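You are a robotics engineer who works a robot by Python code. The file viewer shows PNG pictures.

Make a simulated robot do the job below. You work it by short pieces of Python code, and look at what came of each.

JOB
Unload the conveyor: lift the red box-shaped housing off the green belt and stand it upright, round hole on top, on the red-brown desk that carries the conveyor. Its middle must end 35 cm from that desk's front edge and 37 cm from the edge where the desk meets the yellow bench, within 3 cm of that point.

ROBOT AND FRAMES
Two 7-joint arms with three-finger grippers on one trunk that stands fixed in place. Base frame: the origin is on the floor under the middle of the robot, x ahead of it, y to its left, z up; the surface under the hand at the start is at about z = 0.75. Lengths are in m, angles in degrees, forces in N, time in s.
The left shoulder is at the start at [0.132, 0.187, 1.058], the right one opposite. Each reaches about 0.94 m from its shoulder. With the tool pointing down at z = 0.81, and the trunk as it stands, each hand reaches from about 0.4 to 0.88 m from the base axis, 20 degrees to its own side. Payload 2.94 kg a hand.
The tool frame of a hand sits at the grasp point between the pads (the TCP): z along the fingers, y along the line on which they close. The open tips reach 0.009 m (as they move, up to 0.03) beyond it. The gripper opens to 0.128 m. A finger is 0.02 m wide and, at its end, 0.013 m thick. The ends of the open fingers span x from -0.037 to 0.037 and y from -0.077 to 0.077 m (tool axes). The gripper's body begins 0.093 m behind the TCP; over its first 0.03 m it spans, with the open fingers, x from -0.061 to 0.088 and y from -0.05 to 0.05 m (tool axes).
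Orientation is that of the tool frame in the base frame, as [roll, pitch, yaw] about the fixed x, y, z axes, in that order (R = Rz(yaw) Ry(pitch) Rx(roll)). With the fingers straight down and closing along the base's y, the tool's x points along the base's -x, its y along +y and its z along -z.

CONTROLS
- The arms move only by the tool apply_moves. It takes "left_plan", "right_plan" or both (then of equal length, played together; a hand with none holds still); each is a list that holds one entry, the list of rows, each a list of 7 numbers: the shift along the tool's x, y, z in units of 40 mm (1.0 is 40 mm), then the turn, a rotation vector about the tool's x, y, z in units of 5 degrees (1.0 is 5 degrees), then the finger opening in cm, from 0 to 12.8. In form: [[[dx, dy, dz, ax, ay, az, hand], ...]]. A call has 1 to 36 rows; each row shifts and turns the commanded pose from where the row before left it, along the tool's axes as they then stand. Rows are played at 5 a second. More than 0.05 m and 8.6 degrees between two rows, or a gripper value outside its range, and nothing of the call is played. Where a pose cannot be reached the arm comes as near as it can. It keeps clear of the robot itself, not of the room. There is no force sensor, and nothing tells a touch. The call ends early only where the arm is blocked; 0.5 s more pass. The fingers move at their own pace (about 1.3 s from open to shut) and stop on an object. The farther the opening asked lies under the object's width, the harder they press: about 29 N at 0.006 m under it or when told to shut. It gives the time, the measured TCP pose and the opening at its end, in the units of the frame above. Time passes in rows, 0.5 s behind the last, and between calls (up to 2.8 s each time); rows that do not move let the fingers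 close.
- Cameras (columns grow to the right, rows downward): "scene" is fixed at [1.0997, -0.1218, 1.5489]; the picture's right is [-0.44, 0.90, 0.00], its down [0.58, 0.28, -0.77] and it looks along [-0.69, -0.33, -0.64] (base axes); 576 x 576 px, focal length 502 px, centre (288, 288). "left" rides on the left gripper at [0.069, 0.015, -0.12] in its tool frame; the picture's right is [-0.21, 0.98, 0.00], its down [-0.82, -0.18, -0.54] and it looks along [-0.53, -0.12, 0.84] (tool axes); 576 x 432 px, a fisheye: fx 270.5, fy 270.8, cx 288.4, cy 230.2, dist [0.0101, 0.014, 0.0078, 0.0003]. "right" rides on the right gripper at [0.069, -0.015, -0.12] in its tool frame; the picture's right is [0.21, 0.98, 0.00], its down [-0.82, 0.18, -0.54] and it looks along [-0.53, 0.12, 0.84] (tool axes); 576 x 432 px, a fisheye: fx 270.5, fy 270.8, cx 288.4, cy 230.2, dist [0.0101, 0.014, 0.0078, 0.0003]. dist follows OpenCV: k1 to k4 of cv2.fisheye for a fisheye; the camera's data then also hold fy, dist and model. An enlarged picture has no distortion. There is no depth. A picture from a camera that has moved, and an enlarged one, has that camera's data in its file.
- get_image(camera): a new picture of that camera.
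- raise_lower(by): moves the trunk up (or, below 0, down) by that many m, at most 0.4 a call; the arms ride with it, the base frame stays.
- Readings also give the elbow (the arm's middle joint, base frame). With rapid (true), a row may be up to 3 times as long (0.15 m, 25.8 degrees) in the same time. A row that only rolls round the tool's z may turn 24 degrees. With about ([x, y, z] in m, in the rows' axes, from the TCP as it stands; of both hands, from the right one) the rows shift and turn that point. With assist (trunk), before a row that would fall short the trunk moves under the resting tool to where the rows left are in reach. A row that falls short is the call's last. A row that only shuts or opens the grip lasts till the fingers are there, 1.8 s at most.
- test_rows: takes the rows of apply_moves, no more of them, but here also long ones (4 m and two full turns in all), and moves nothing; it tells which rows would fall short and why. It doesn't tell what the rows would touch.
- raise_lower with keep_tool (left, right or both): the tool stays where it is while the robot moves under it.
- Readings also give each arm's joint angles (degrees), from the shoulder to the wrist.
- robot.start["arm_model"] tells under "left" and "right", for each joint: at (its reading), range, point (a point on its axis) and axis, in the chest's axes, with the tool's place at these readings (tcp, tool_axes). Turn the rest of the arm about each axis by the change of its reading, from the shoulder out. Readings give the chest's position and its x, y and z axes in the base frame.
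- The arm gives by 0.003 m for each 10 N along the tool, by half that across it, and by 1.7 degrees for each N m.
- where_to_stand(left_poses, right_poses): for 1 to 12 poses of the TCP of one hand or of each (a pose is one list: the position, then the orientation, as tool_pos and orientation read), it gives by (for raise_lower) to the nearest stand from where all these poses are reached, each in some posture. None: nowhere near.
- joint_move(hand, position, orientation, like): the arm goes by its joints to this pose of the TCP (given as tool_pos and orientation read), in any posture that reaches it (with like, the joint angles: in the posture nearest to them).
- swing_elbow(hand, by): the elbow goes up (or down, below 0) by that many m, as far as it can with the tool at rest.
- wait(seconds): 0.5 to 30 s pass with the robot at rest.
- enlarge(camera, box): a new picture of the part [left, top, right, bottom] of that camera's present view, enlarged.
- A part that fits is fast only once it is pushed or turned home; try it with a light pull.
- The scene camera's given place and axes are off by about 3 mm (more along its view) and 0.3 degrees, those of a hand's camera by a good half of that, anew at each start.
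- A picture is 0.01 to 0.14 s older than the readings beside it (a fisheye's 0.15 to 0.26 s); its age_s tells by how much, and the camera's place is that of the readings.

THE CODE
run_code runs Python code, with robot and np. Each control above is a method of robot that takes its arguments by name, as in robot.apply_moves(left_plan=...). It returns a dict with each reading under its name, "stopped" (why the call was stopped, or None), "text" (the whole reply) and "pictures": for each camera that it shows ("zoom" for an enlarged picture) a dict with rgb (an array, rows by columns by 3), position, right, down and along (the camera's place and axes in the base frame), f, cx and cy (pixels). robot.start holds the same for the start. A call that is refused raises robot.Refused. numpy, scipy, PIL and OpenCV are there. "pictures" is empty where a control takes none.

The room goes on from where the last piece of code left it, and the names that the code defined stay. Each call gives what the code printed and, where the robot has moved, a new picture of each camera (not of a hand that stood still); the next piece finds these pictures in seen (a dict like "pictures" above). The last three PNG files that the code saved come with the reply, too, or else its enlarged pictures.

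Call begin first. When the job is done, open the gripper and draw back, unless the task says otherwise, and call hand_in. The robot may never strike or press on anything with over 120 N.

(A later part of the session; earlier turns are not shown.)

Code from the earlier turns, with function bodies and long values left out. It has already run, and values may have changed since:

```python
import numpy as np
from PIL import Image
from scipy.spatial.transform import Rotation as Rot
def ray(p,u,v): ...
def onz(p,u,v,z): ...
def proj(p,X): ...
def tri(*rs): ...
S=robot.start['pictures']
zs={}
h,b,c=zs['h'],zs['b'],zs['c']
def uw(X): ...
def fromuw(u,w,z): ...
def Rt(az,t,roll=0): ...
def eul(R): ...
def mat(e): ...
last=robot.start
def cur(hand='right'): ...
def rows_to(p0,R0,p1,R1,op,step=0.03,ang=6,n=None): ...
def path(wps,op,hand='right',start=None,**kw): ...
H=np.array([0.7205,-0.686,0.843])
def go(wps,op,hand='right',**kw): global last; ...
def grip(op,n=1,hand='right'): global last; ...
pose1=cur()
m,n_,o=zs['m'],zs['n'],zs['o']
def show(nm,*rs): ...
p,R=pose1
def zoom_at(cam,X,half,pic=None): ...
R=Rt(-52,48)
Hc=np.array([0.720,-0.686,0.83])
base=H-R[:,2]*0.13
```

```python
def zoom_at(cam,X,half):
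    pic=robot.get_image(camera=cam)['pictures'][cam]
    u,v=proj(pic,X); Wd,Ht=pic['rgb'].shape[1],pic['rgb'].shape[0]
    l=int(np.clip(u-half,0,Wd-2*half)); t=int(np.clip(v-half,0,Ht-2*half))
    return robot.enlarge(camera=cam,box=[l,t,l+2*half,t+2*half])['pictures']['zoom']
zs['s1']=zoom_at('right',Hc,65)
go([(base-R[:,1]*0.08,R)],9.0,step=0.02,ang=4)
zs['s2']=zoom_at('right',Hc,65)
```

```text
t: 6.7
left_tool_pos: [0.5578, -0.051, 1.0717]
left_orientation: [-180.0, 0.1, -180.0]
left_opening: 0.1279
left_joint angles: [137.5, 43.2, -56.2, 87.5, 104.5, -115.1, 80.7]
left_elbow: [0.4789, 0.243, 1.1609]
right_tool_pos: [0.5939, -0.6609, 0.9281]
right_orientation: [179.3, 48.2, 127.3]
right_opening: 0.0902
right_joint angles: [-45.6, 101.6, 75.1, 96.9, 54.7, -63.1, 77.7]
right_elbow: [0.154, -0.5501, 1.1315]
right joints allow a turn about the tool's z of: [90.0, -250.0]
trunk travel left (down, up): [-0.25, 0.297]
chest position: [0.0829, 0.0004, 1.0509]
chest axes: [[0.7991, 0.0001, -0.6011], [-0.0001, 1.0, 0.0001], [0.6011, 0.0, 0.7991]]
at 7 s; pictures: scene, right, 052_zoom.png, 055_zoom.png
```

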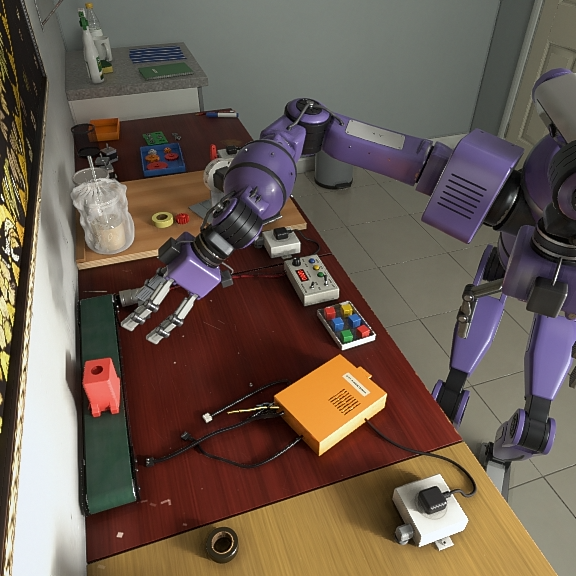

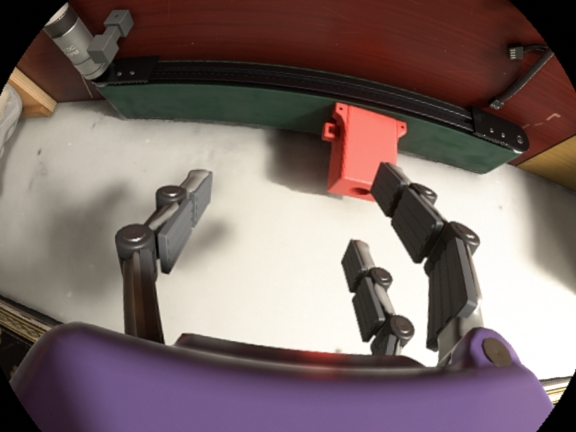

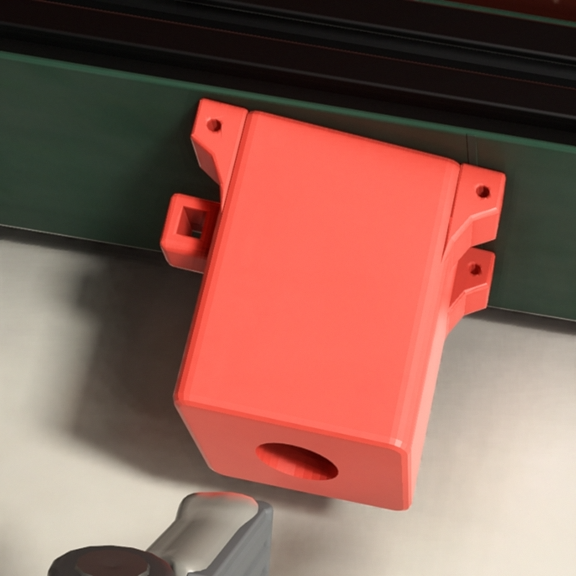

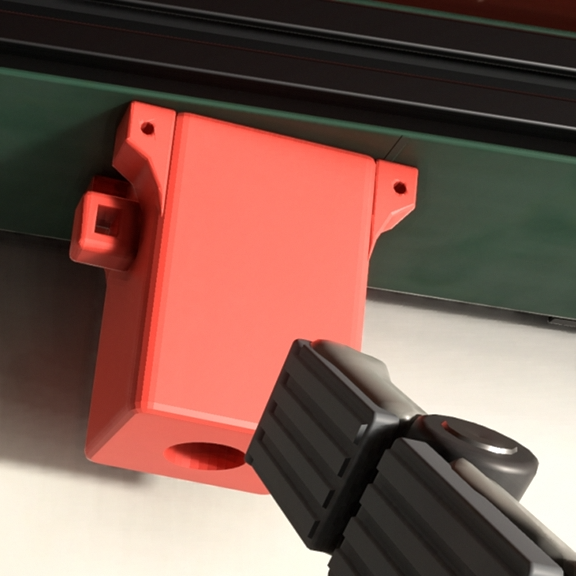

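```python
s1,s2=zs['s1'],zs['s2']
pts={}
for nm,p1,p2,pm in [('lugf',(213.5,124.5),(147,128),(181,120)),('lugn',(483,191),(400,187.5),(456,194)),('footf',(200,98),(131,101),(165,91)),('footn',(506,173),(419,168),(479,173)),('ff',(174,403),(138,412),(147,424)),('bf',(211,471),(84,459),(142,491)),('hole',(297,461.5),(207,456),(251,486)),('sq',(193,222),(106,220),(148,225)),('sqtop',(162,248),(80,249),(116,252)),('lugtopf',(192,138),(126,141),(156,135)),('lugtopn',(501,208),(415,207),(474,213))]:
    pts[nm]=show(nm,ray(s1,*p1),ray(s2,*p2))
    show('   +m',ray(s1,*p1),ray(s2,*p2),ray(m,*pm))
dv=pts['lugn']-pts['lugf']; print(np.degrees(np.arctan2(dv[1],dv[0])),dv)
zt=pts['hole'][2]
for nm,p1 in [('ff',(174,403)),('fn',(409,447)),('bn',(412,511)),('bf',(211,471))]: print(nm,onz(s1,*p1,zt))
```

```text
lugf [ 0.6845 -0.7011  0.7856] uw [0.3102 0.588  0.7856] [0.0009 0.0009]
   +m [ 0.6857 -0.7011  0.787 ] uw [0.3092 0.5889 0.787 ] [0.0026 0.0013 0.0037]
lugn [ 0.7403 -0.6567  0.7857] uw [0.2392 0.5961 0.7857] [0.0008 0.0008]
   +m [ 0.7409 -0.6569  0.7874] uw [0.239  0.5967 0.7874] [0.0024 0.0011 0.0034]
footf [ 0.6807 -0.7046  0.7786] uw [0.3153 0.5879 0.7786] [0.0009 0.0009]
   +m [ 0.682  -0.7045  0.7803] uw [0.3144 0.5887 0.7803] [0.0027 0.0015 0.004 ]
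footn [ 0.7444 -0.6536  0.7786] uw [0.2342 0.5968 0.7786] [0.0007 0.0007]
   +m [ 0.7449 -0.6539  0.7804] uw [0.2341 0.5973 0.7804] [0.0024 0.0011 0.0035]
ff [ 0.6905 -0.6971  0.8628] uw [0.303  0.5895 0.8628] [0.0008 0.0008]
   +m [ 0.6914 -0.6973  0.8635] uw [0.3026 0.5902 0.8635] [0.0018 0.0005 0.002 ]
bf [ 0.7178 -0.7332  0.8616] uw [0.3093 0.6342 0.8616] [0.0009 0.0009]
   +m [ 0.7188 -0.7334  0.8624] uw [0.3087 0.6352 0.8624] [0.0021 0.0006 0.0023]
hole [ 0.7257 -0.6973  0.8623] uw [0.2783 0.6144 0.8623] [0.0008 0.0008]
   +m [ 0.7268 -0.6974  0.8632] uw [0.2777 0.6153 0.8632] [0.002  0.0007 0.0025]
sq [ 0.6899 -0.7149  0.8048] uw [0.3161 0.6016 0.8048] [0.0009 0.0009]
   +m [ 0.6912 -0.7148  0.806 ] uw [0.3151 0.6025 0.806 ] [0.0025 0.0012 0.0035]
sqtop [ 0.6851 -0.7185  0.8147] uw [0.322  0.6008 0.8147] [0.0011 0.0011]
   +m [ 0.6863 -0.7186  0.8156] uw [0.3212 0.6016 0.8156] [0.0024 0.0009 0.0029]
lugtopf [ 0.6814 -0.7051  0.7898] uw [0.3151 0.5887 0.7898] [0.0008 0.0008]
   +m [ 0.6826 -0.7051  0.7914] uw [0.3143 0.5895 0.7914] [0.0025 0.0013 0.0037]
lugtopn [ 0.7453 -0.654   0.7892] uw [0.2339 0.5977 0.7892] [0.0012 0.0012]
   +m [ 0.7458 -0.6543  0.7907] uw [0.2336 0.5983 0.7907] [0.0027 0.0006 0.0031]
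38.52305964964052 [0.0559 0.0445 0.0002]
ff [ 0.6902 -0.6963  0.8623]
fn [ 0.7339 -0.6571  0.8623]
bn [ 0.7615 -0.6911  0.8623]
bf [ 0.7159 -0.7287  0.8623]
at 7 s; pictures: none, as the robot has not moved
```

```python
for k in ('m','s1','s2'): print(k,{a:bb for a,bb in zs[k].items() if a!='rgb'})
last=robot.wait(seconds=1.0); print(last['text'])
zs['s3']=zoom_at('right',Hc,65)
print({a:bb for a,bb in zs['s3'].items() if a!='rgb'})
print(base-R[:,1]*0.08)
zs['h2']=robot.enlarge(camera='scene',box=[60,330,160,430])['pictures']['zoom']
```

```text
m {'position': array([ 0.5452, -0.4855,  0.9782]), 'right': array([ 0.6916,  0.6994, -0.1805]), 'down': array([0.167 , 0.0883, 0.982 ]), 'along': array([ 0.7027, -0.7093, -0.0557]), 'f': 1093.2, 'cx': 255.0, 'cy': 865.9, 'age_s': 0.241}
s1 {'position': array([ 0.6141, -0.4735,  0.9597]), 'right': array([ 0.6854,  0.7096, -0.1638]), 'down': array([ 0.2366, -0.0043,  0.9716]), 'along': array([ 0.6886, -0.7046, -0.1709]), 'f': 914.3, 'cx': 538.0, 'cy': 708.9, 'age_s': 0.24}
s2 {'position': array([ 0.4999, -0.5634,  0.9562]), 'right': array([ 0.6825,  0.715 , -0.152 ]), 'down': array([ 0.2243, -0.007 ,  0.9745]), 'along': array([ 0.6956, -0.6991, -0.1651]), 'f': 966.8, 'cx': -56.1, 'cy': 598.2, 'age_s': 0.232}
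t: 7.7
left_tool_pos: [0.5581, -0.051, 1.0715]
left_orientation: [-180.0, 0.1, -180.0]
left_opening: 0.1279
left_joint angles: [137.6, 43.2, -56.2, 87.5, 104.5, -115.1, 80.7]
left_elbow: [0.4789, 0.243, 1.1609]
right_tool_pos: [0.5955, -0.659, 0.9278]
right_orientation: [179.4, 48.2, 127.3]
right_opening: 0.0902
right_joint angles: [-45.6, 101.7, 75.1, 96.9, 54.7, -63.2, 77.8]
right_elbow: [0.1531, -0.5512, 1.1299]
trunk travel left (down, up): [-0.25, 0.297]
chest position: [0.0832, 0.0005, 1.0509]
chest axes: [[0.799, 0.0, -0.6014], [0.0, 1.0, 0.0], [0.6014, 0.0, 0.799]]
{'position': array([ 0.5003, -0.5629,  0.9563]), 'right': array([ 0.6843,  0.7129, -0.1533]), 'down': array([ 0.2241, -0.0055,  0.9745]), 'along': array([ 0.6939, -0.7012, -0.1635]), 'f': 965.4, 'cx': -56.0, 'cy': 602.1, 'age_s': 0.237}
[ 0.598  -0.6591  0.93  ]
at 8 s; pictures: scene, 059_zoom.png, 060_zoom.png
```

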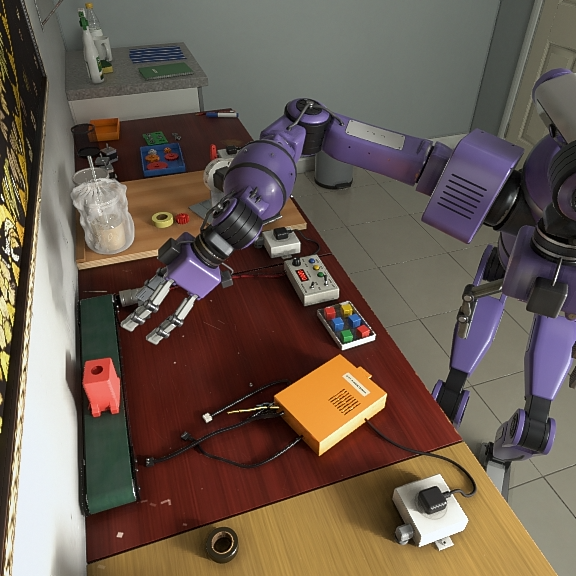

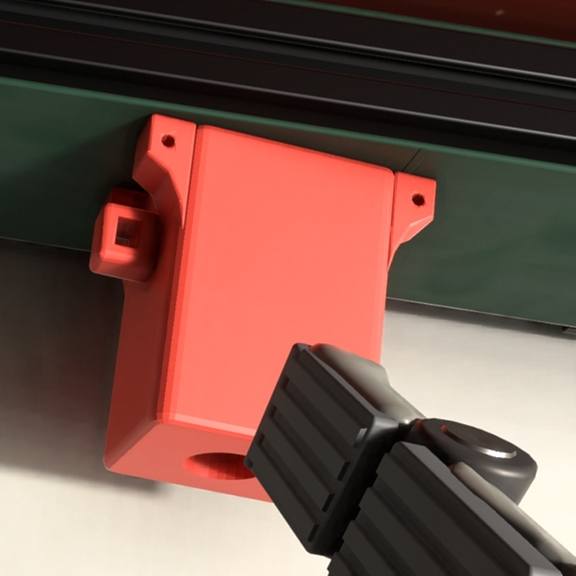

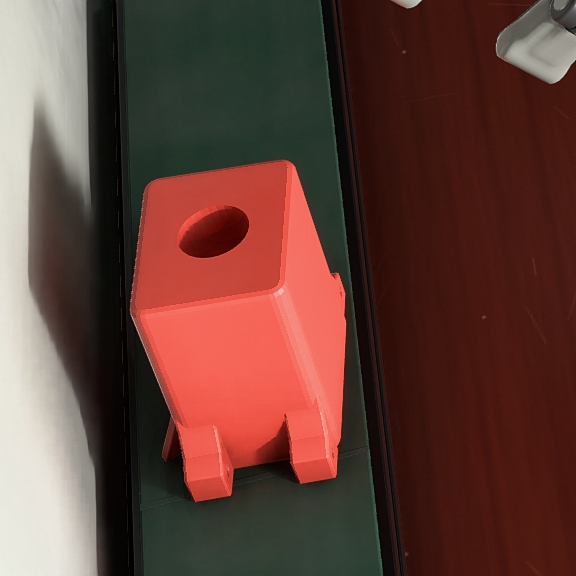

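```python
s3=zs['s3']
pts={}
for nm,p1,p2,pm in [('lugf',(213.5,124.5),(167.5,141),(181,120)),('lugn',(483,191),(418,199.5),(456,194)),('footf',(200,98),(153,114),(165,91)),('footn',(506,173),(437,180),(479,173)),('ff',(174,403),(158,420),(147,424)),('bf',(211,471),(102,468),(142,491)),('hole',(297,461.5),(225,465),(251,486)),('sq',(193,222),(126,232),(148,225)),('sqtop',(162,248),(100,260),(116,252)),('lugtopf',(192,138),(147,153),(156,135)),('lugtopn',(501,208),(433,218),(474,213))]:
    show(nm,ray(s1,*p1),ray(s3,*p2))
    pts[nm]=show('   +m',ray(s1,*p1),ray(s3,*p2),ray(m,*pm))
dv=pts['lugn']-pts['lugf']; print(np.degrees(np.arctan2(dv[1],dv[0])),dv)
zt=pts['hole'][2]
for nm,p1 in [('ff',(174,403)),('fn',(409,447)),('bn',(412,511)),('bf',(211,471))]: print(nm,onz(s1,*p1,zt))
```

```text
lugf [ 0.6819 -0.6926  0.7928] uw [0.3059 0.5802 0.7928] [0.0014 0.0014]
   +m [ 0.6823 -0.6928  0.7941] uw [0.3058 0.5806 0.7941] [0.0027 0.0003 0.0026]
lugn [ 0.7359 -0.6502  0.7926] uw [0.2378 0.5883 0.7926] [0.0013 0.0013]
   +m [ 0.7356 -0.6506  0.7942] uw [0.2383 0.5885 0.7942] [0.0027 0.0001 0.0028]
footf [ 0.6782 -0.6954  0.7865] uw [0.3106 0.5795 0.7865] [0.0014 0.0014]
   +m [ 0.6785 -0.6956  0.788 ] uw [0.3105 0.5799 0.788 ] [0.0028 0.0003 0.0029]
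footn [ 0.7397 -0.6472  0.7858] uw [0.2329 0.589  0.7858] [0.0013 0.0013]
   +m [ 0.7394 -0.6477  0.7875] uw [0.2335 0.5891 0.7875] [0.0027 0.0001 0.0029]
ff [ 0.6879 -0.6893  0.8663] uw [0.2994 0.5821 0.8663] [0.0009 0.0009]
   +m [ 0.6879 -0.6897  0.8671] uw [0.2997 0.5824 0.8671] [0.0018 0.0002 0.0018]
bf [ 0.714  -0.7237  0.8656] uw [0.3053 0.6249 0.8656] [0.0013 0.0013]
   +m [ 0.7142 -0.7241  0.8664] uw [0.3055 0.6253 0.8664] [0.0022 0.0004 0.0018]
hole [ 0.7218 -0.6895  0.8661] uw [0.2755 0.6062 0.8661] [0.0011 0.0011]
   +m [ 0.7221 -0.6899  0.867 ] uw [0.2756 0.6067 0.867 ] [0.0021 0.0001 0.002 ]
sq [ 0.6871 -0.7057  0.8113] uw [0.3116 0.5931 0.8113] [0.0014 0.0014]
   +m [ 0.6875 -0.706   0.8124] uw [0.3115 0.5936 0.8124] [0.0026 0.0003 0.0024]
sqtop [ 0.6825 -0.7094  0.8206] uw [0.3174 0.5925 0.8206] [0.0015 0.0015]
   +m [ 0.6828 -0.7097  0.8215] uw [0.3174 0.5929 0.8215] [0.0025 0.0005 0.002 ]
lugtopf [ 0.679  -0.6963  0.7969] uw [0.3106 0.5807 0.7969] [0.0012 0.0012]
   +m [ 0.6792 -0.6966  0.7983] uw [0.3107 0.5811 0.7983] [0.0026 0.0002 0.0027]
lugtopn [ 0.7406 -0.6476  0.7958] uw [0.2327 0.5899 0.7958] [0.0016 0.0016]
   +m [ 0.7404 -0.6481  0.7972] uw [0.2331 0.5901 0.7972] [0.0029 0.0004 0.0026]
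38.34083197702022 [0.0533 0.0422 0.0001]
ff [ 0.6866 -0.6857  0.867 ]
fn [ 0.7282 -0.6484  0.867 ]
bn [ 0.7545 -0.6807  0.867 ]
bf [ 0.7111 -0.7166  0.867 ]
at 8 s; pictures: none, as the robot has not moved
```

```python
az=-51.7; F=np.array([np.cos(np.radians(az)),np.sin(np.radians(az)),0]); Y=np.array([-F[1],F[0],0])
top=pts['hole'].copy()
def hf(X): X=np.array(X)-top; return np.array([X@F,X@Y,X[2]])
for k,v in pts.items(): print(k,hf(v))
def onplane(p,u,v,n,val):
    o_,d_=ray(p,u,v); return o_+d_*(val-(o_-top)@n)/(d_@n)
fl=hf(pts['lugn'])[0]
print('ramp end n',hf(onplane(s1,445,256,F,fl)),'mid',hf(onplane(s1,472,217,F,fl)))
print('ramp end f',hf(onplane(s3,186,225,F,fl)))
print('sq back top', hf(onplane(s3,90,268,Y,hf(pts['sqtop'])[1])), 'root',hf(onplane(s3,140,281,Y,-0.027)))
yo=hf(pts['lugtopn'])[1]
for uv in [(501,208),(495,238),(494,252),(487,306)]: print(uv,hf(onplane(s1,*uv,Y,yo)))
for uv in [(445,256),(448,330)]: print(uv,hf(onplane(s1,*uv,Y,0.027)))
import matplotlib; matplotlib.use('Agg')
```

```text
lugf [-0.0223 -0.033  -0.0729]
lugn [-0.0224  0.035  -0.0728]
footf [-0.0225 -0.0378 -0.0789]
footn [-0.0224  0.0397 -0.0795]
ff [-0.0213 -0.0267  0.0002]
bf [ 0.022  -0.0275 -0.0006]
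hole [0. 0. 0.]
sq [-0.0088 -0.0371 -0.0545]
sqtop [-0.0088 -0.0431 -0.0455]
lugtopf [-0.0213 -0.0378 -0.0687]
lugtopn [-0.0214  0.0403 -0.0698]
ramp end n [-0.0224  0.0292 -0.0555] mid [-0.0224  0.0339 -0.0681]
ramp end f [-0.0224 -0.0259 -0.0511]
sq back top [ 0.0027 -0.0431 -0.0487] root [ 0.0091 -0.027  -0.0518]
(501, 208) [-0.0097  0.0403 -0.0824]
(495, 238) [-0.0108  0.0403 -0.0723]
(494, 252) [ 0.0011  0.0403 -0.0765]
(487, 306) [ 0.029   0.0403 -0.0775]
(445, 256) [ 0.001   0.027  -0.0717]
(448, 330) [ 0.0675  0.027  -0.0895]
Traceback (most recent call last):
  File "code17", line 15, in <module>
    import matplotlib; matplotlib.use('Agg')
    ^^^^^^^^^^^^^^^^^
ModuleNotFoundError: No module named 'matplotlib'
at 8 s; pictures: none, as the robot has not moved
```

```python
def settle(s=0.8,pr=True):
    global last
    last=robot.wait(seconds=s)
    if pr: print('settled',last['right_tool_pos'],last['right_orientation'],last['right_opening'],'elbow',last['right_elbow'],last['right_joint angles'])
def go(wps,op,hand='right',**kw):
    global last
    rows=path(wps,op,hand,**kw)
    assert len(rows)<=36,len(rows)
    r=robot.apply_moves(**{hand+'_plan':[rows]}); last=r
    if r['stopped'] or 'short' in r['text']: print(r['text'])
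    settle()
    p,Rm=cur(hand); print('err mm',(p-np.array(wps[-1][0]))*1000,'deg',np.degrees(Rot.from_matrix(Rm@wps[-1][1].T).as_rotvec()))
    return r
Rg=Rt(az,48)
Pg=top+F*(-0.0175)+np.array([0,0,-0.0085]); print(Pg)
go([(Pg-Rg[:,2]*0.11,Rg),(Pg-Rg[:,2]*0.06,Rg)],8.6,step=0.015,ang=3)
zs['t1']=zoom_at('right',top+[0,0,-0.02],110)
zs['t2']=robot.enlarge(camera='scene',box=[60,310,180,430])['pictures']['zoom']
```

```text
[ 0.7112 -0.6761  0.8585]
settled [0.6827, -0.6412, 0.8997] [-180.0, 48.1, 128.7] 0.0858 elbow [0.2419, -0.517, 1.1363] [-46.8, 116.9, 70.0, 81.7, 57.9, -57.4, 80.1]
err mm [-0.9076 -0.055   1.087 ] deg [-0.0783 -0.0623  0.4   ]
at 11 s; pictures: scene, right, 065_zoom.png, 066_zoom.png
```

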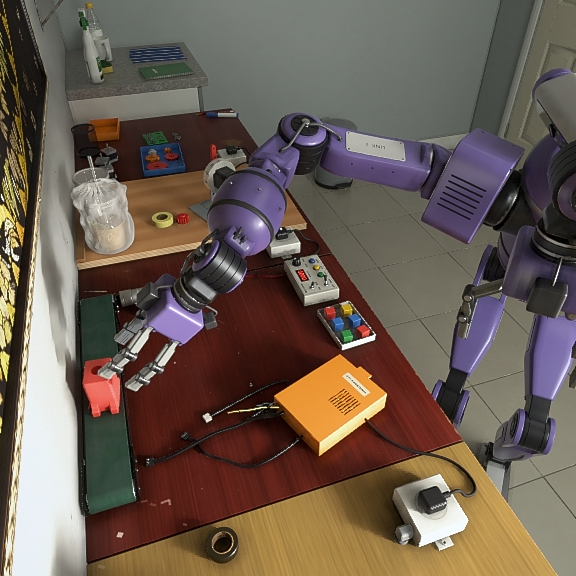

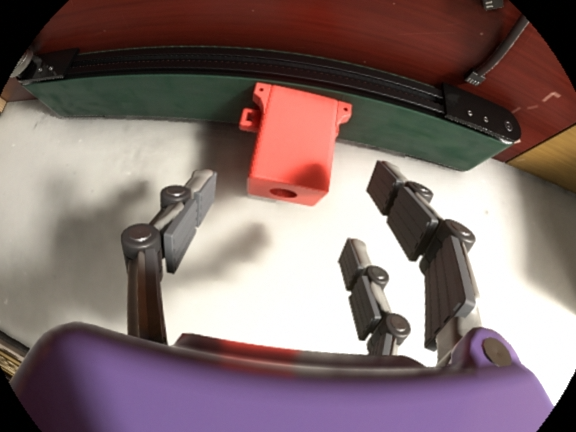

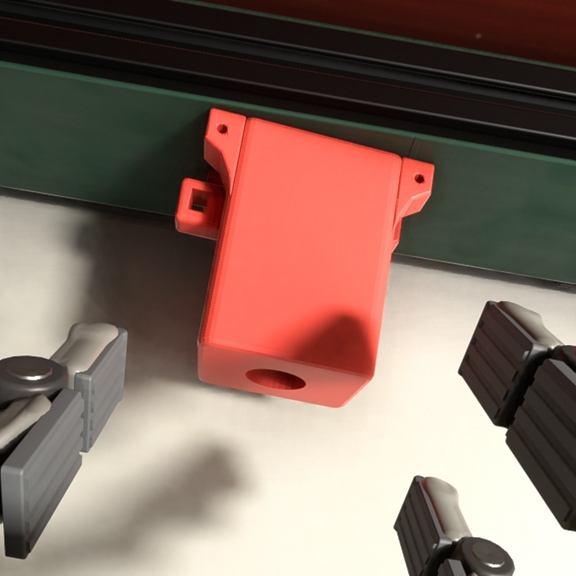

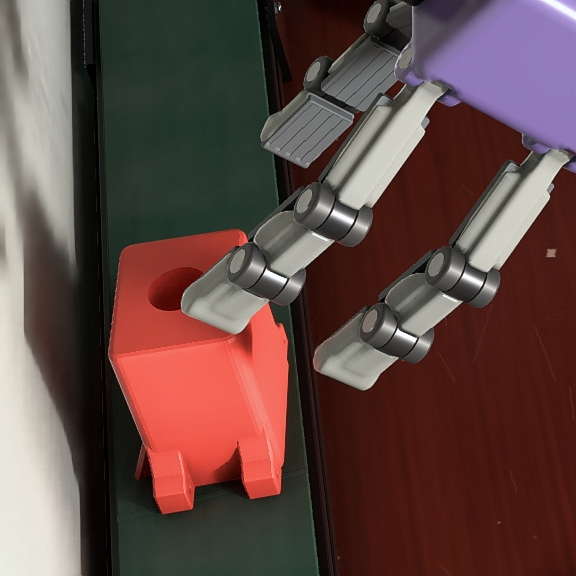

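```python
t1=zs['t1']
for k,uv in [('lugf',(222,129)),('lugn',(419,178)),('hole',(276,379)),('ff',(197,343)),('bf',(198,380))]:
    print(k,proj(t1,pts[k]),uv)
p,Rm=cur()
for nm,pn,y in [('up a',(394,527),.043),('up b',(417,475),.043),('lo a',(459,371),.043),('lo b',(490,301),.043),('th a',(128,330),-.043),('th b',(124,392),-.043)]:
    oo,dd=ray(t1,*pn); oo=Rm.T@(oo-p); dd=Rm.T@dd; print(nm,oo+dd*(y-oo[1])/dd[1])
go([(Pg,Rg)],8.6,step=0.008,ang=3)
zs['u1']=zoom_at('right',top+[0,0,-0.025],130)
zs['u2']=robot.enlarge(camera='scene',box=[60,320,170,430])['pictures']['zoom']
```

```text
lugf [226.2631 130.6517] (222, 129)
lugn [419.871  180.2163] (419, 178)
hole [278.5503 377.3309] (276, 379)
ff [204.7468 341.5929] (197, 343)
bf [201.6323 377.9041] (198, 380)
up a [-0.0396  0.043   0.0226]
up b [-0.0184  0.043   0.0215]
lo a [0.0156 0.043  0.0222]
lo b [0.0353 0.043  0.0211]
th a [ 0.0105 -0.043   0.0163]
th b [-0.0072 -0.043   0.0172]
settled [0.7102, -0.6766, 0.8576] [180.0, 48.1, 128.2] 0.0858 elbow [0.2875, -0.4981, 1.1254] [-50.9, 124.7, 63.6, 67.9, 63.4, -46.7, 79.5]
err mm [-1.0427 -0.4629 -0.8652] deg [-0.0785 -0.0619 -0.1   ]
at 14 s; pictures: scene, right, 071_zoom.png, 072_zoom.png
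```

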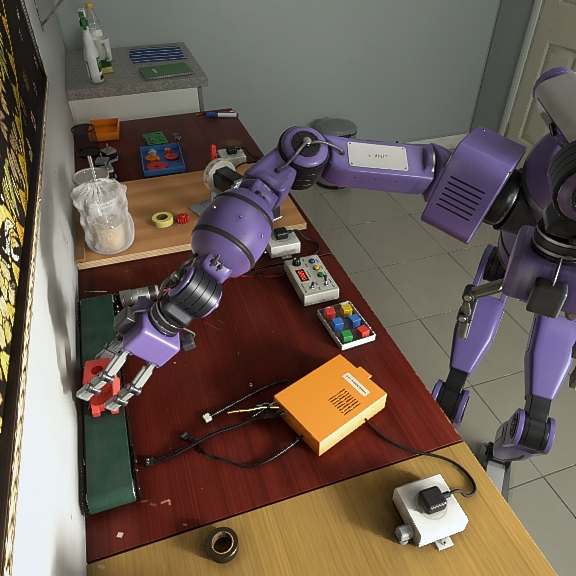

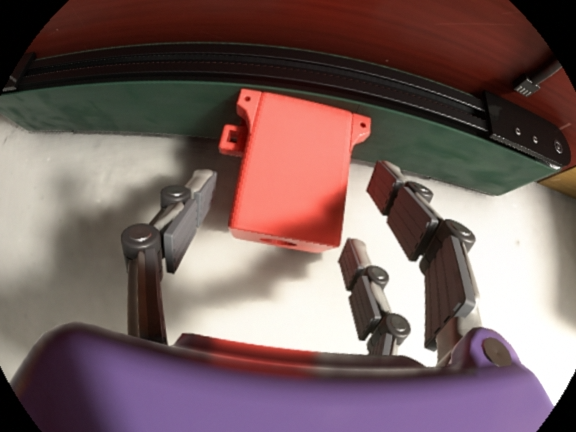

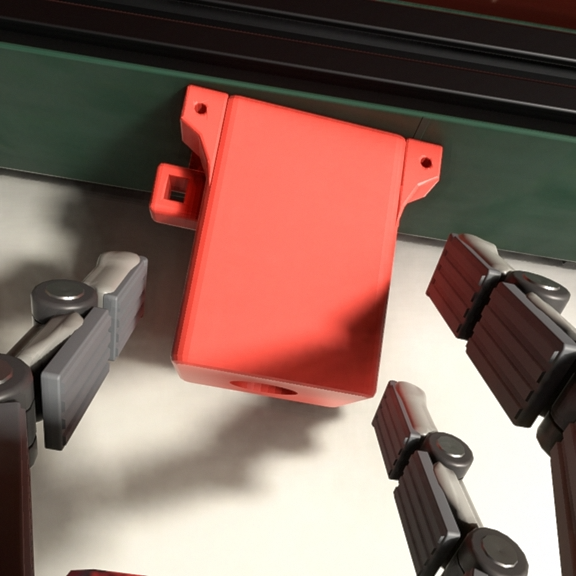

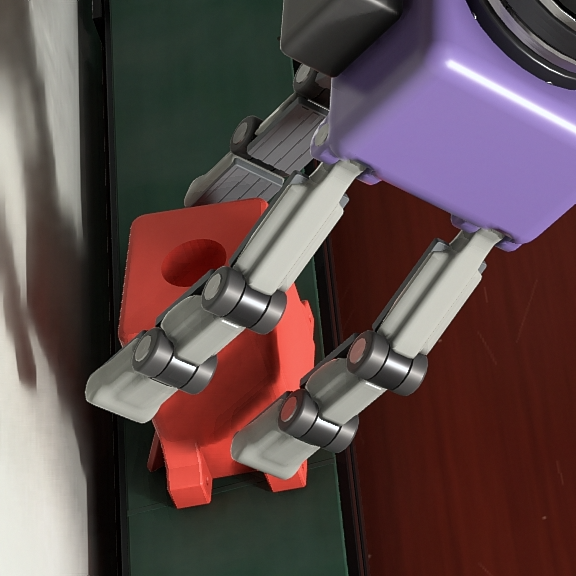

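```python
last=robot.apply_moves(right_plan=[[[0,0,0,0,0,0,o_] for o_ in (8.0,7.4,6.8,6.4,6.4)]]); settle()
zs['v1']=zoom_at('right',top+[0,0,-0.025],120)
zs['v2']=robot.enlarge(camera='scene',box=[60,330,160,430])['pictures']['zoom']
```

```text
settled [0.7102, -0.6766, 0.8575] [180.0, 48.1, 128.2] 0.0635 elbow [0.2875, -0.4981, 1.1254] [-50.9, 124.7, 63.6, 67.9, 63.4, -46.7, 79.5]
at 16 s; pictures: scene, right, 077_zoom.png, 078_zoom.png
```

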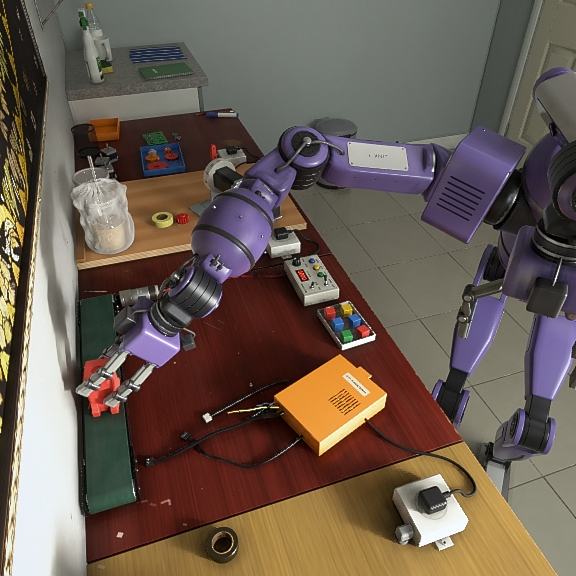

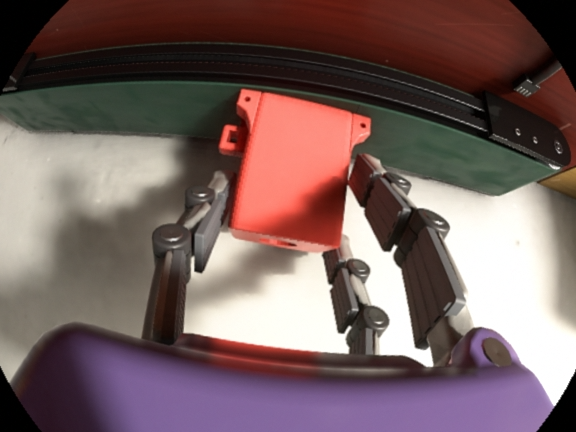

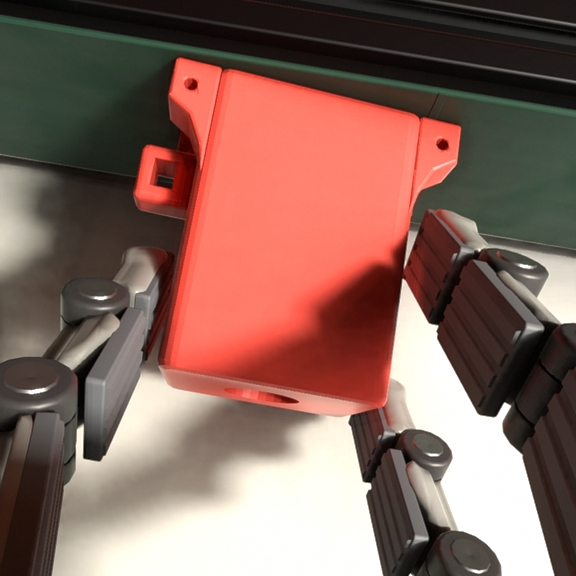

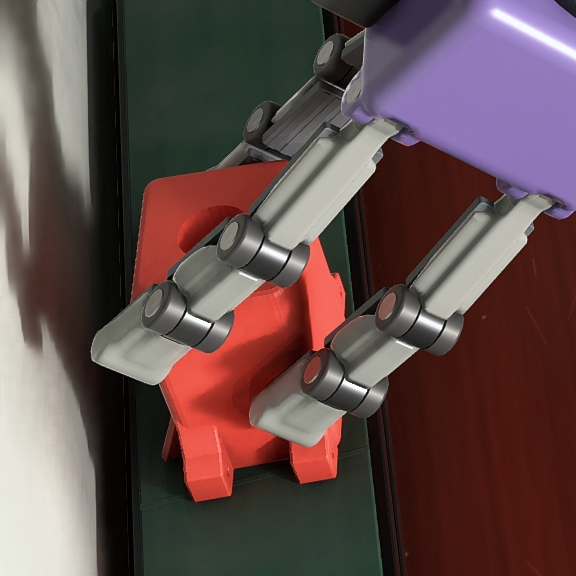

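```python
last=robot.apply_moves(right_plan=[[[0,0,0,0,0,0,o_] for o_ in (6.0,5.6,5.2,4.7,4.7,4.7)]]); settle()
zs['w1']=zoom_at('right',top+[0,0,-0.025],120)
zs['w2']=robot.enlarge(camera='scene',box=[60,330,160,430])['pictures']['zoom']
```

```text
settled [0.7107, -0.6743, 0.8595] [-179.9, 48.0, 128.2] 0.0577 elbow [0.2826, -0.4991, 1.1235] [-50.8, 124.8, 63.6, 67.8, 63.6, -46.9, 79.3]
at 19 s; pictures: scene, right, 083_zoom.png, 084_zoom.png
```

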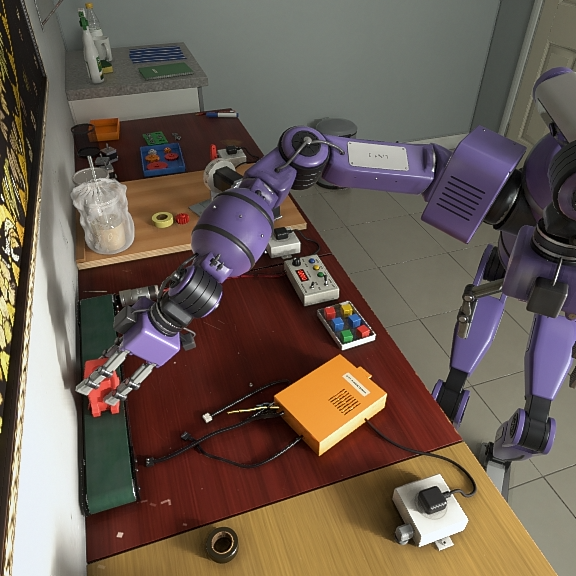

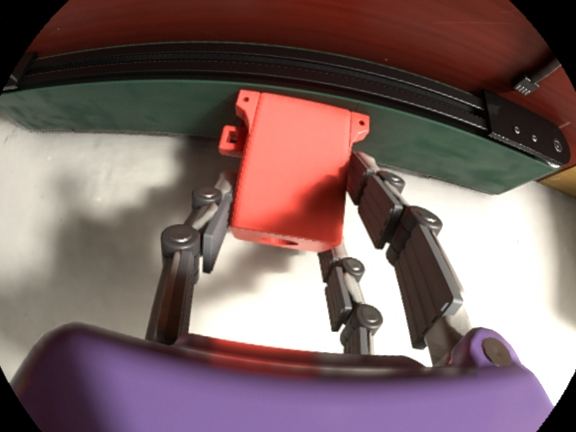

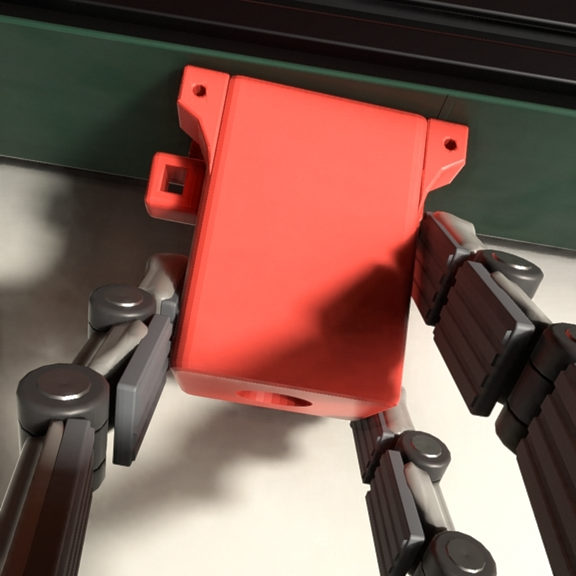

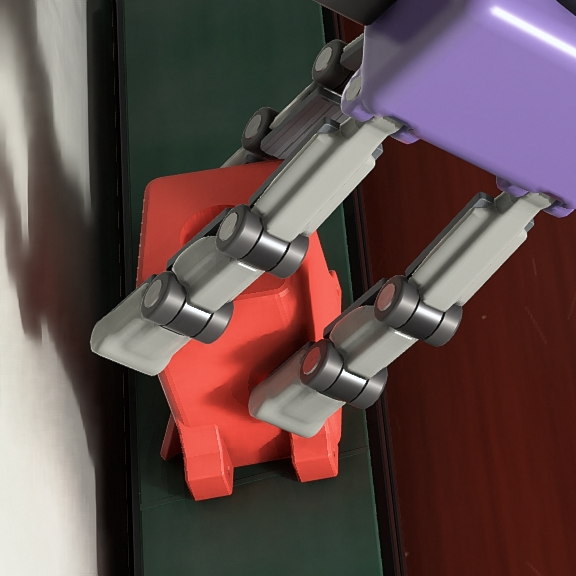

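```python
pG,RG=cur(); heldR=RG.copy()
go([(pG+[0,0,0.02],RG)],4.7,step=0.005)
zs['x1']=zoom_at('right',top+[0,0,-0.005],120)
zs['x2']=robot.enlarge(camera='scene',box=[55,320,165,430])['pictures']['zoom']
```

```text
settled [0.7125, -0.6758, 0.8783] [-179.5, 48.1, 128.5] 0.0577 elbow [0.2824, -0.5008, 1.1327] [-48.5, 124.1, 64.1, 67.8, 64.6, -48.9, 76.5]
err mm [ 1.8 -1.5 -1.2] deg [-0.2443  0.1477  0.0025]
at 21 s; pictures: scene, right, 089_zoom.png, 090_zoom.png
```

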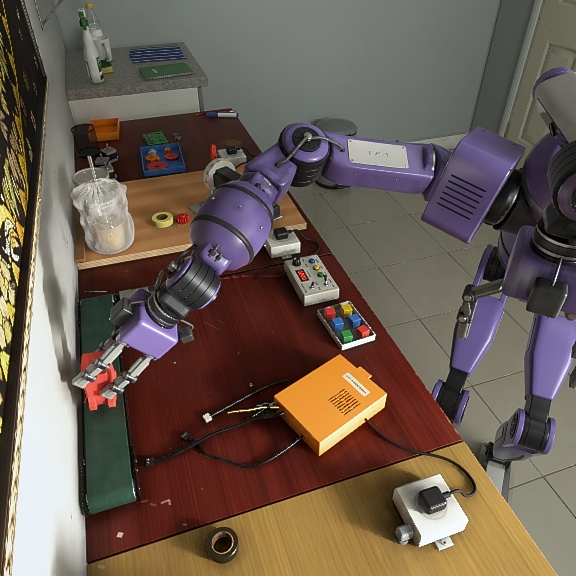

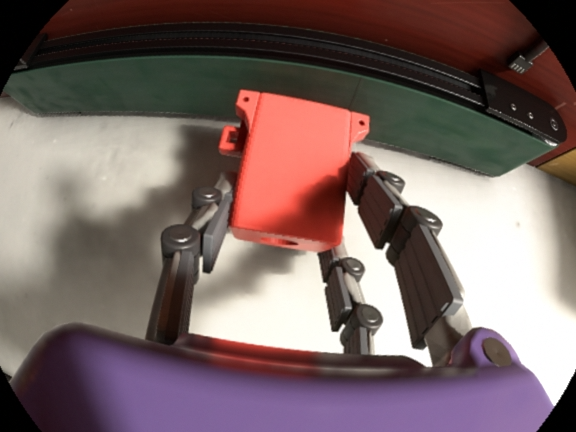

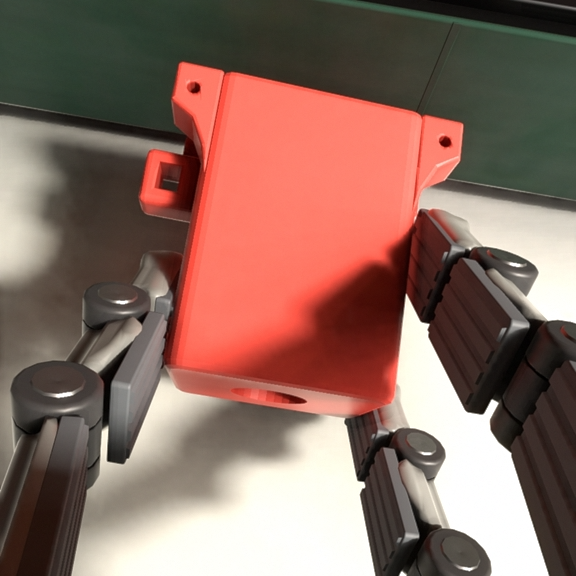

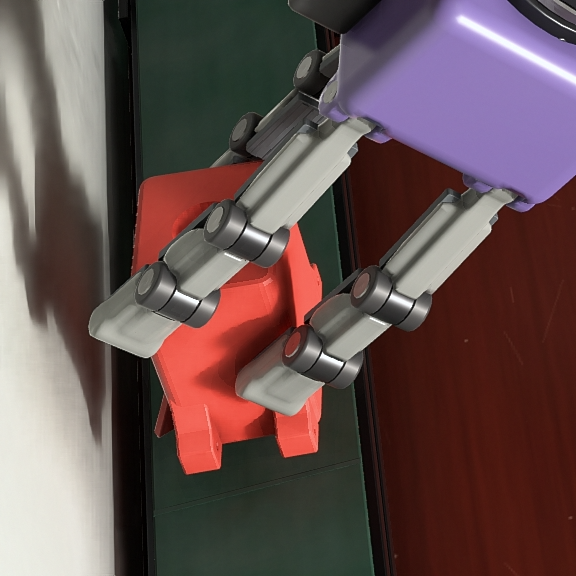

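```python
off=pG-top   # TCP relative to the housing's top centre
goal=fromuw(0.37,0.35,0)
Pd=np.array([goal[0]+off[0],goal[1]+off[1],pG[2]-0.787+0.747]); print(goal,Pd)
p,Rm=cur()
wps=[(p+[0,0,0.025]-F*0.01,RG),(np.array([Pd[0],Pd[1],p[2]+0.025]),RG),(Pd+[0,0,0.05],RG)]
print(robot.test_rows(right_plan=[path(wps+[(Pd,RG)],4.7,step=0.03)])['text'])
go(wps,4.7,step=0.0125)
zs['y1']=robot.enlarge(camera='right',box=[140,0,440,300])['pictures']['zoom']
zs['y2']=robot.enlarge(camera='scene',box=[150,270,290,410])['pictures']['zoom']
```

```text
[ 0.4739 -0.5751  0.    ] [ 0.4625 -0.5595  0.8195]
every row is in reach
settled [0.4611, -0.5597, 0.8704] [179.8, 48.1, 128.0] 0.0477 elbow [0.0502, -0.5582, 1.095] [-38.3, 84.9, 63.9, 131.9, 40.8, -76.3, 93.4]
err mm [-1.369  -0.1538  0.9   ] deg [ 0.045  -0.2195  0.0231]
at 28 s; pictures: scene, right, 095_zoom.png, 096_zoom.png
```

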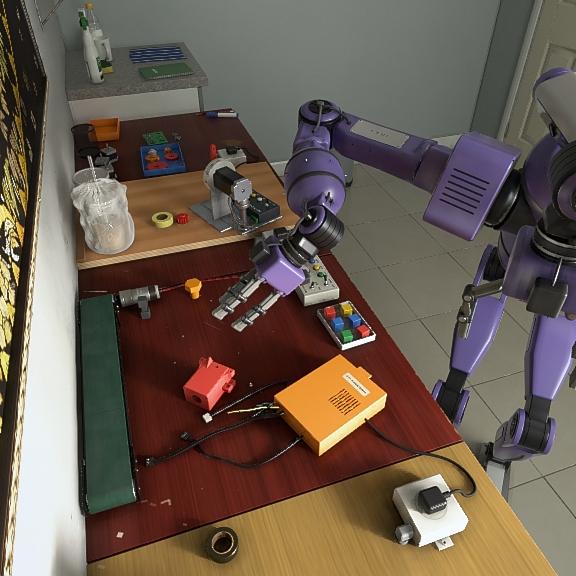

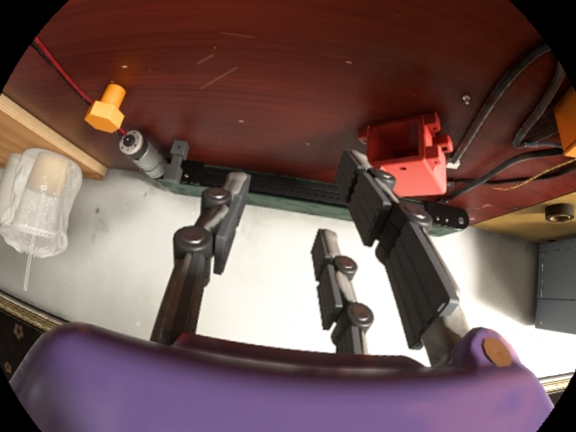

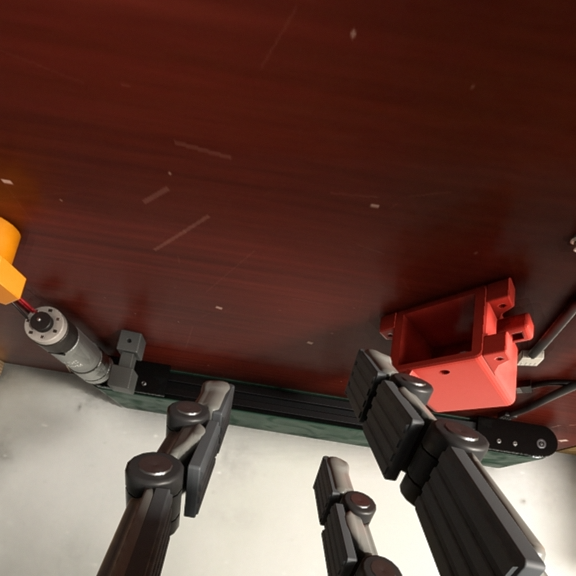

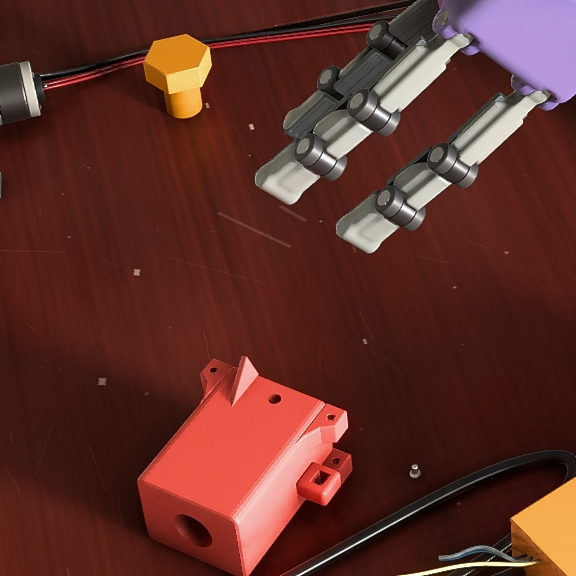

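```python
zs['z1']=robot.enlarge(camera='scene',box=[160,335,260,435])['pictures']['zoom']
zs['z2']=robot.enlarge(camera='left',box=[20,130,130,240])['pictures']['zoom']
now=robot.get_image(camera='scene')['pictures']['scene']['rgb']
A=np.concatenate([S['scene']['rgb'][260:520,60:400],now[260:520,60:400]],0)
Image.fromarray(A).resize((680,1040),Image.LANCZOS).save('cmp.png')
Image.fromarray(zs['z1']['rgb']).resize((1152,1152),Image.LANCZOS).save('z1.png')
Image.fromarray(zs['z2']['rgb']).save('z2.png')
```

```text
at 28 s; pictures: cmp.png, z1.png, z2.png
```

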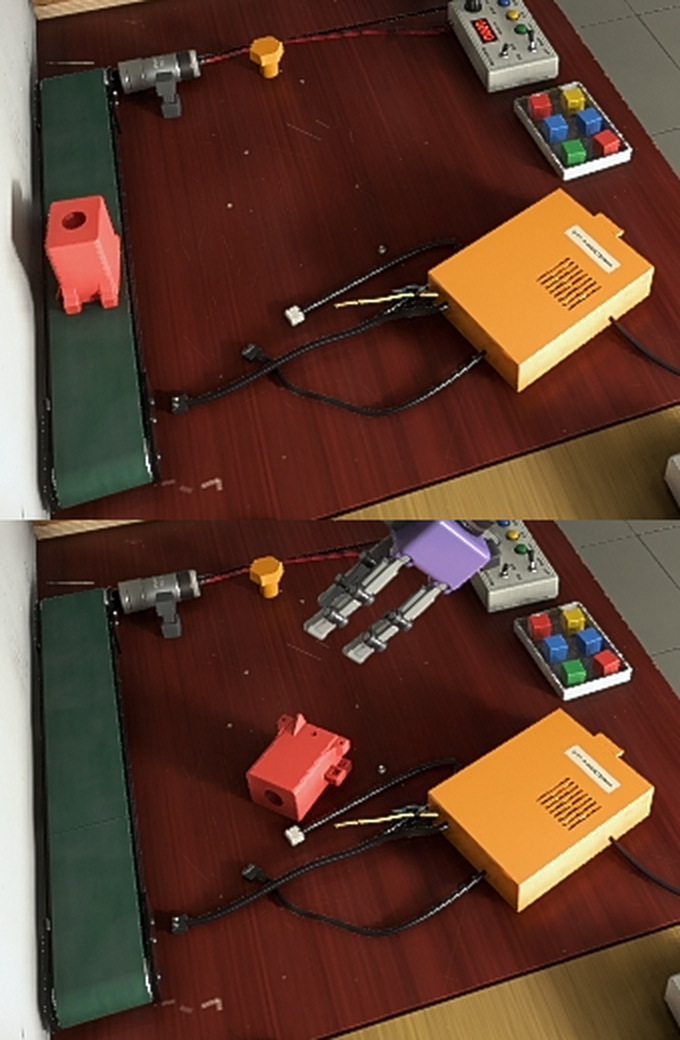

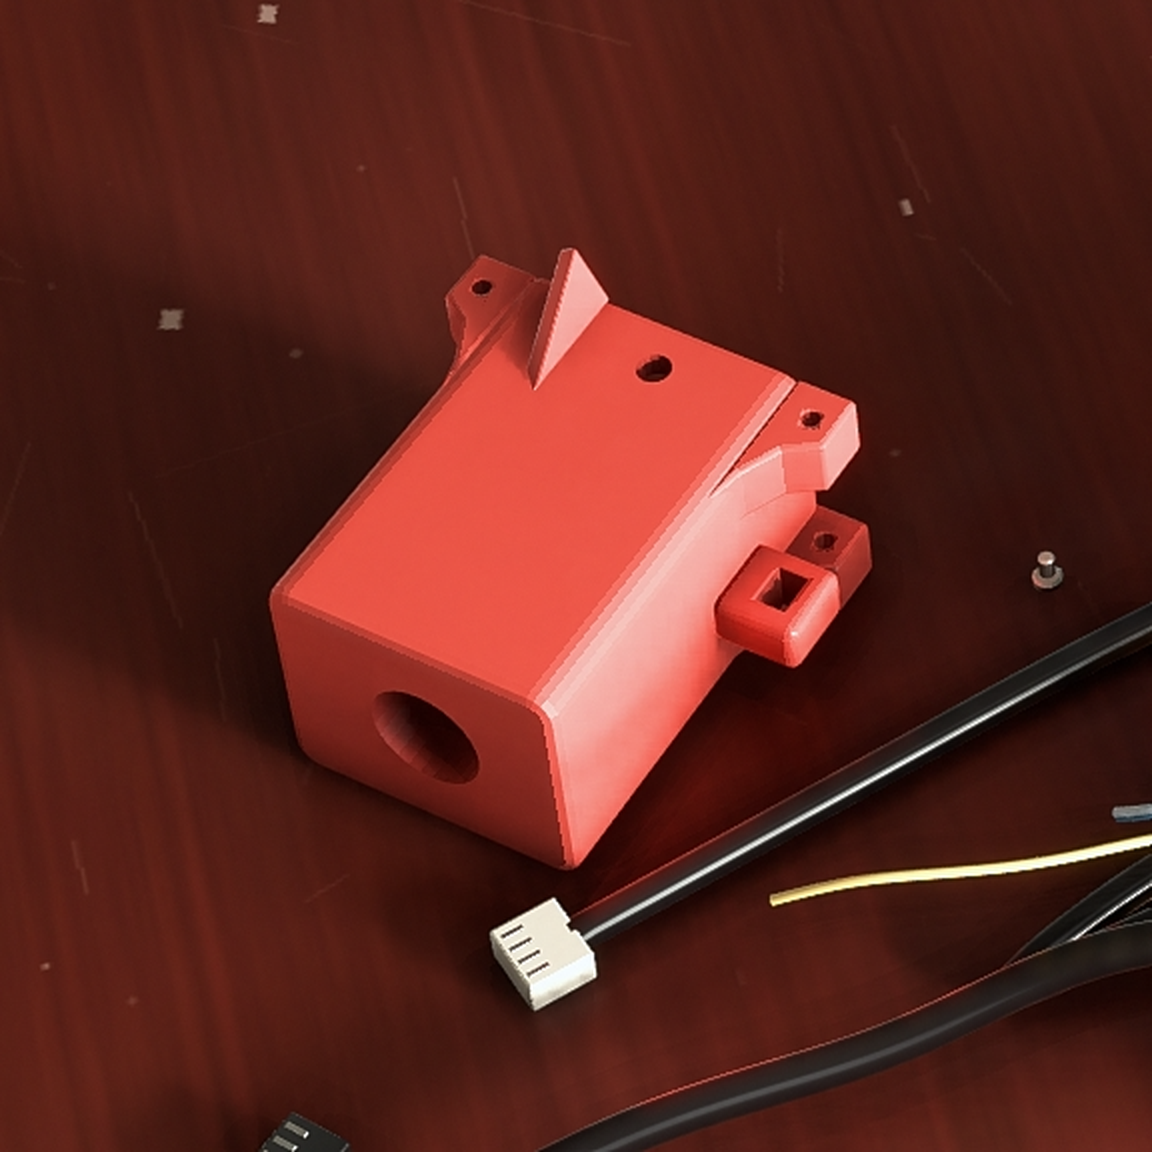

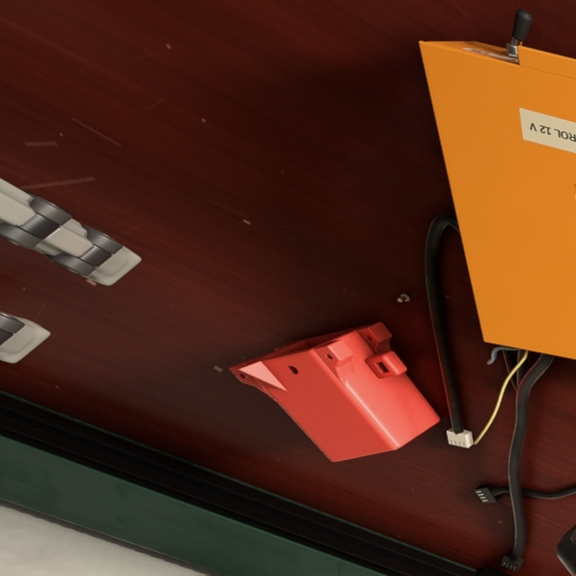

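```python
z1,z2,y1=zs['z1'],zs['z2'],zs['y1']
L={}
L['hole_small']=show('small hole',ray(z1,327,184),ray(z2,295,370),ray(y1,445,372))
L['lugA']=show('lug sq side',ray(z1,406,209),ray(z2,330,356),ray(y1,497,361))
L['topA']=show('top sq upper',ray(z1,275,356),ray(z2,394,450))
L['topB']=show('top plain upper',ray(z1,135,299),ray(z2,333,462))
L['topC']=show('top sq lower',ray(z1,287,435),ray(z2,441,419))
for nm,uv in [('lugB',(241,143.5)),('lugA',(406,209)),('topA',(275,356)),('topB',(135,299)),('footA',(429,201)),('footB',(241,127))]:
    print(nm,onz(z1,*uv,L['lugA'][2]))
# old grasp, tool frame
x1=zs['x1']; px=np.array([0.7125,-0.6758,0.8783]); Rx=mat([-179.5,48.1,128.5])
def tray(pic,uv,p,Rm): oo,dd=ray(pic,*uv); return Rm.T@(oo-p),Rm.T@dd
for nm,uv,x in [('lo tip outer',(424,209),.0356),('lo base outer',(457,252),.0356),('lo base inner',(427,321),.0165),('up base inner',(378,436),-.0185),('up base outer',(361,478),-.038),('up tip outer',(346,420),-.038)]:
    oo,dd=tray(x1,uv,px,Rx); print(nm,oo+dd*(x-oo[0])/dd[0])
Ft=RG.T@F; tp=RG.T@(top-pG); Zt=RG.T@np.array([0,0,1])
for nm,uv in [('ff',(162,365)),('fn',(395,401)),('body foot f',(223,72)),('body foot n',(422,114)),('lug f',(194,88)),('lug n',(443,141)),('edge n',(417,195)),('edge f',(200,165))]:
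    oo,dd=tray(x1,uv,px,Rx); X=oo+dd*((-0.0215)-(oo-tp)@Ft)/(dd@Ft); print(nm,X,(X-tp)@Zt)
Image.fromarray(x1['rgb']).resize((1152,1152),Image.LANCZOS).save('x1.png')
```

```text
small hole [ 0.5693 -0.5385  0.7937] uw [0.2766 0.3916 0.7937] [0.0031 0.0004 0.0028]
lug sq side [ 0.5664 -0.5093  0.7931] uw [0.2581 0.3689 0.7931] [0.0037 0.0009 0.0037]
top sq upper [ 0.6379 -0.5138  0.7943] uw [0.2107 0.4227 0.7943] [0.0031 0.0031]
top plain upper [ 0.638  -0.5682  0.7922] uw [0.249  0.4611 0.7922] [0.0021 0.0021]
top sq lower [ 0.6376 -0.5143  0.7497] uw [0.2112 0.4228 0.7497] [0.0019 0.0019]
lugB [ 0.568  -0.5719  0.7931]
lugA [ 0.5683 -0.5052  0.7931]
topA [ 0.6398 -0.5115  0.7931]
topB [ 0.6403 -0.5655  0.7931]
footA [ 0.5619 -0.5     0.7931]
footB [ 0.5615 -0.5761  0.7931]
lo tip outer [0.0356 0.0291 0.0287]
lo base outer [ 0.0356  0.0293 -0.0044]
lo base inner [ 0.0165  0.0303 -0.0008]
up base inner [-0.0185  0.0285 -0.0036]
up base outer [-0.038   0.03    0.0004]
up tip outer [-0.038   0.028   0.0281]
ff [-0.0055 -0.0309 -0.0078] 0.001844549111014576
fn [-0.0042  0.028  -0.0068] 0.00017585624398193877
body foot f [ 0.0547 -0.0307  0.0463] -0.07905449435498965
body foot n [0.0563 0.0252 0.0476] -0.08120914800862847
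lug f [ 0.0497 -0.0372  0.0419] -0.0724149178572797
lug n [0.0514 0.0322 0.0432] -0.07458904430191582
edge n [0.0382 0.0268 0.0313] -0.05682484340383958
edge f [ 0.0341 -0.0316  0.0278] -0.051350810882883194
at 28 s; pictures: x1.png
```

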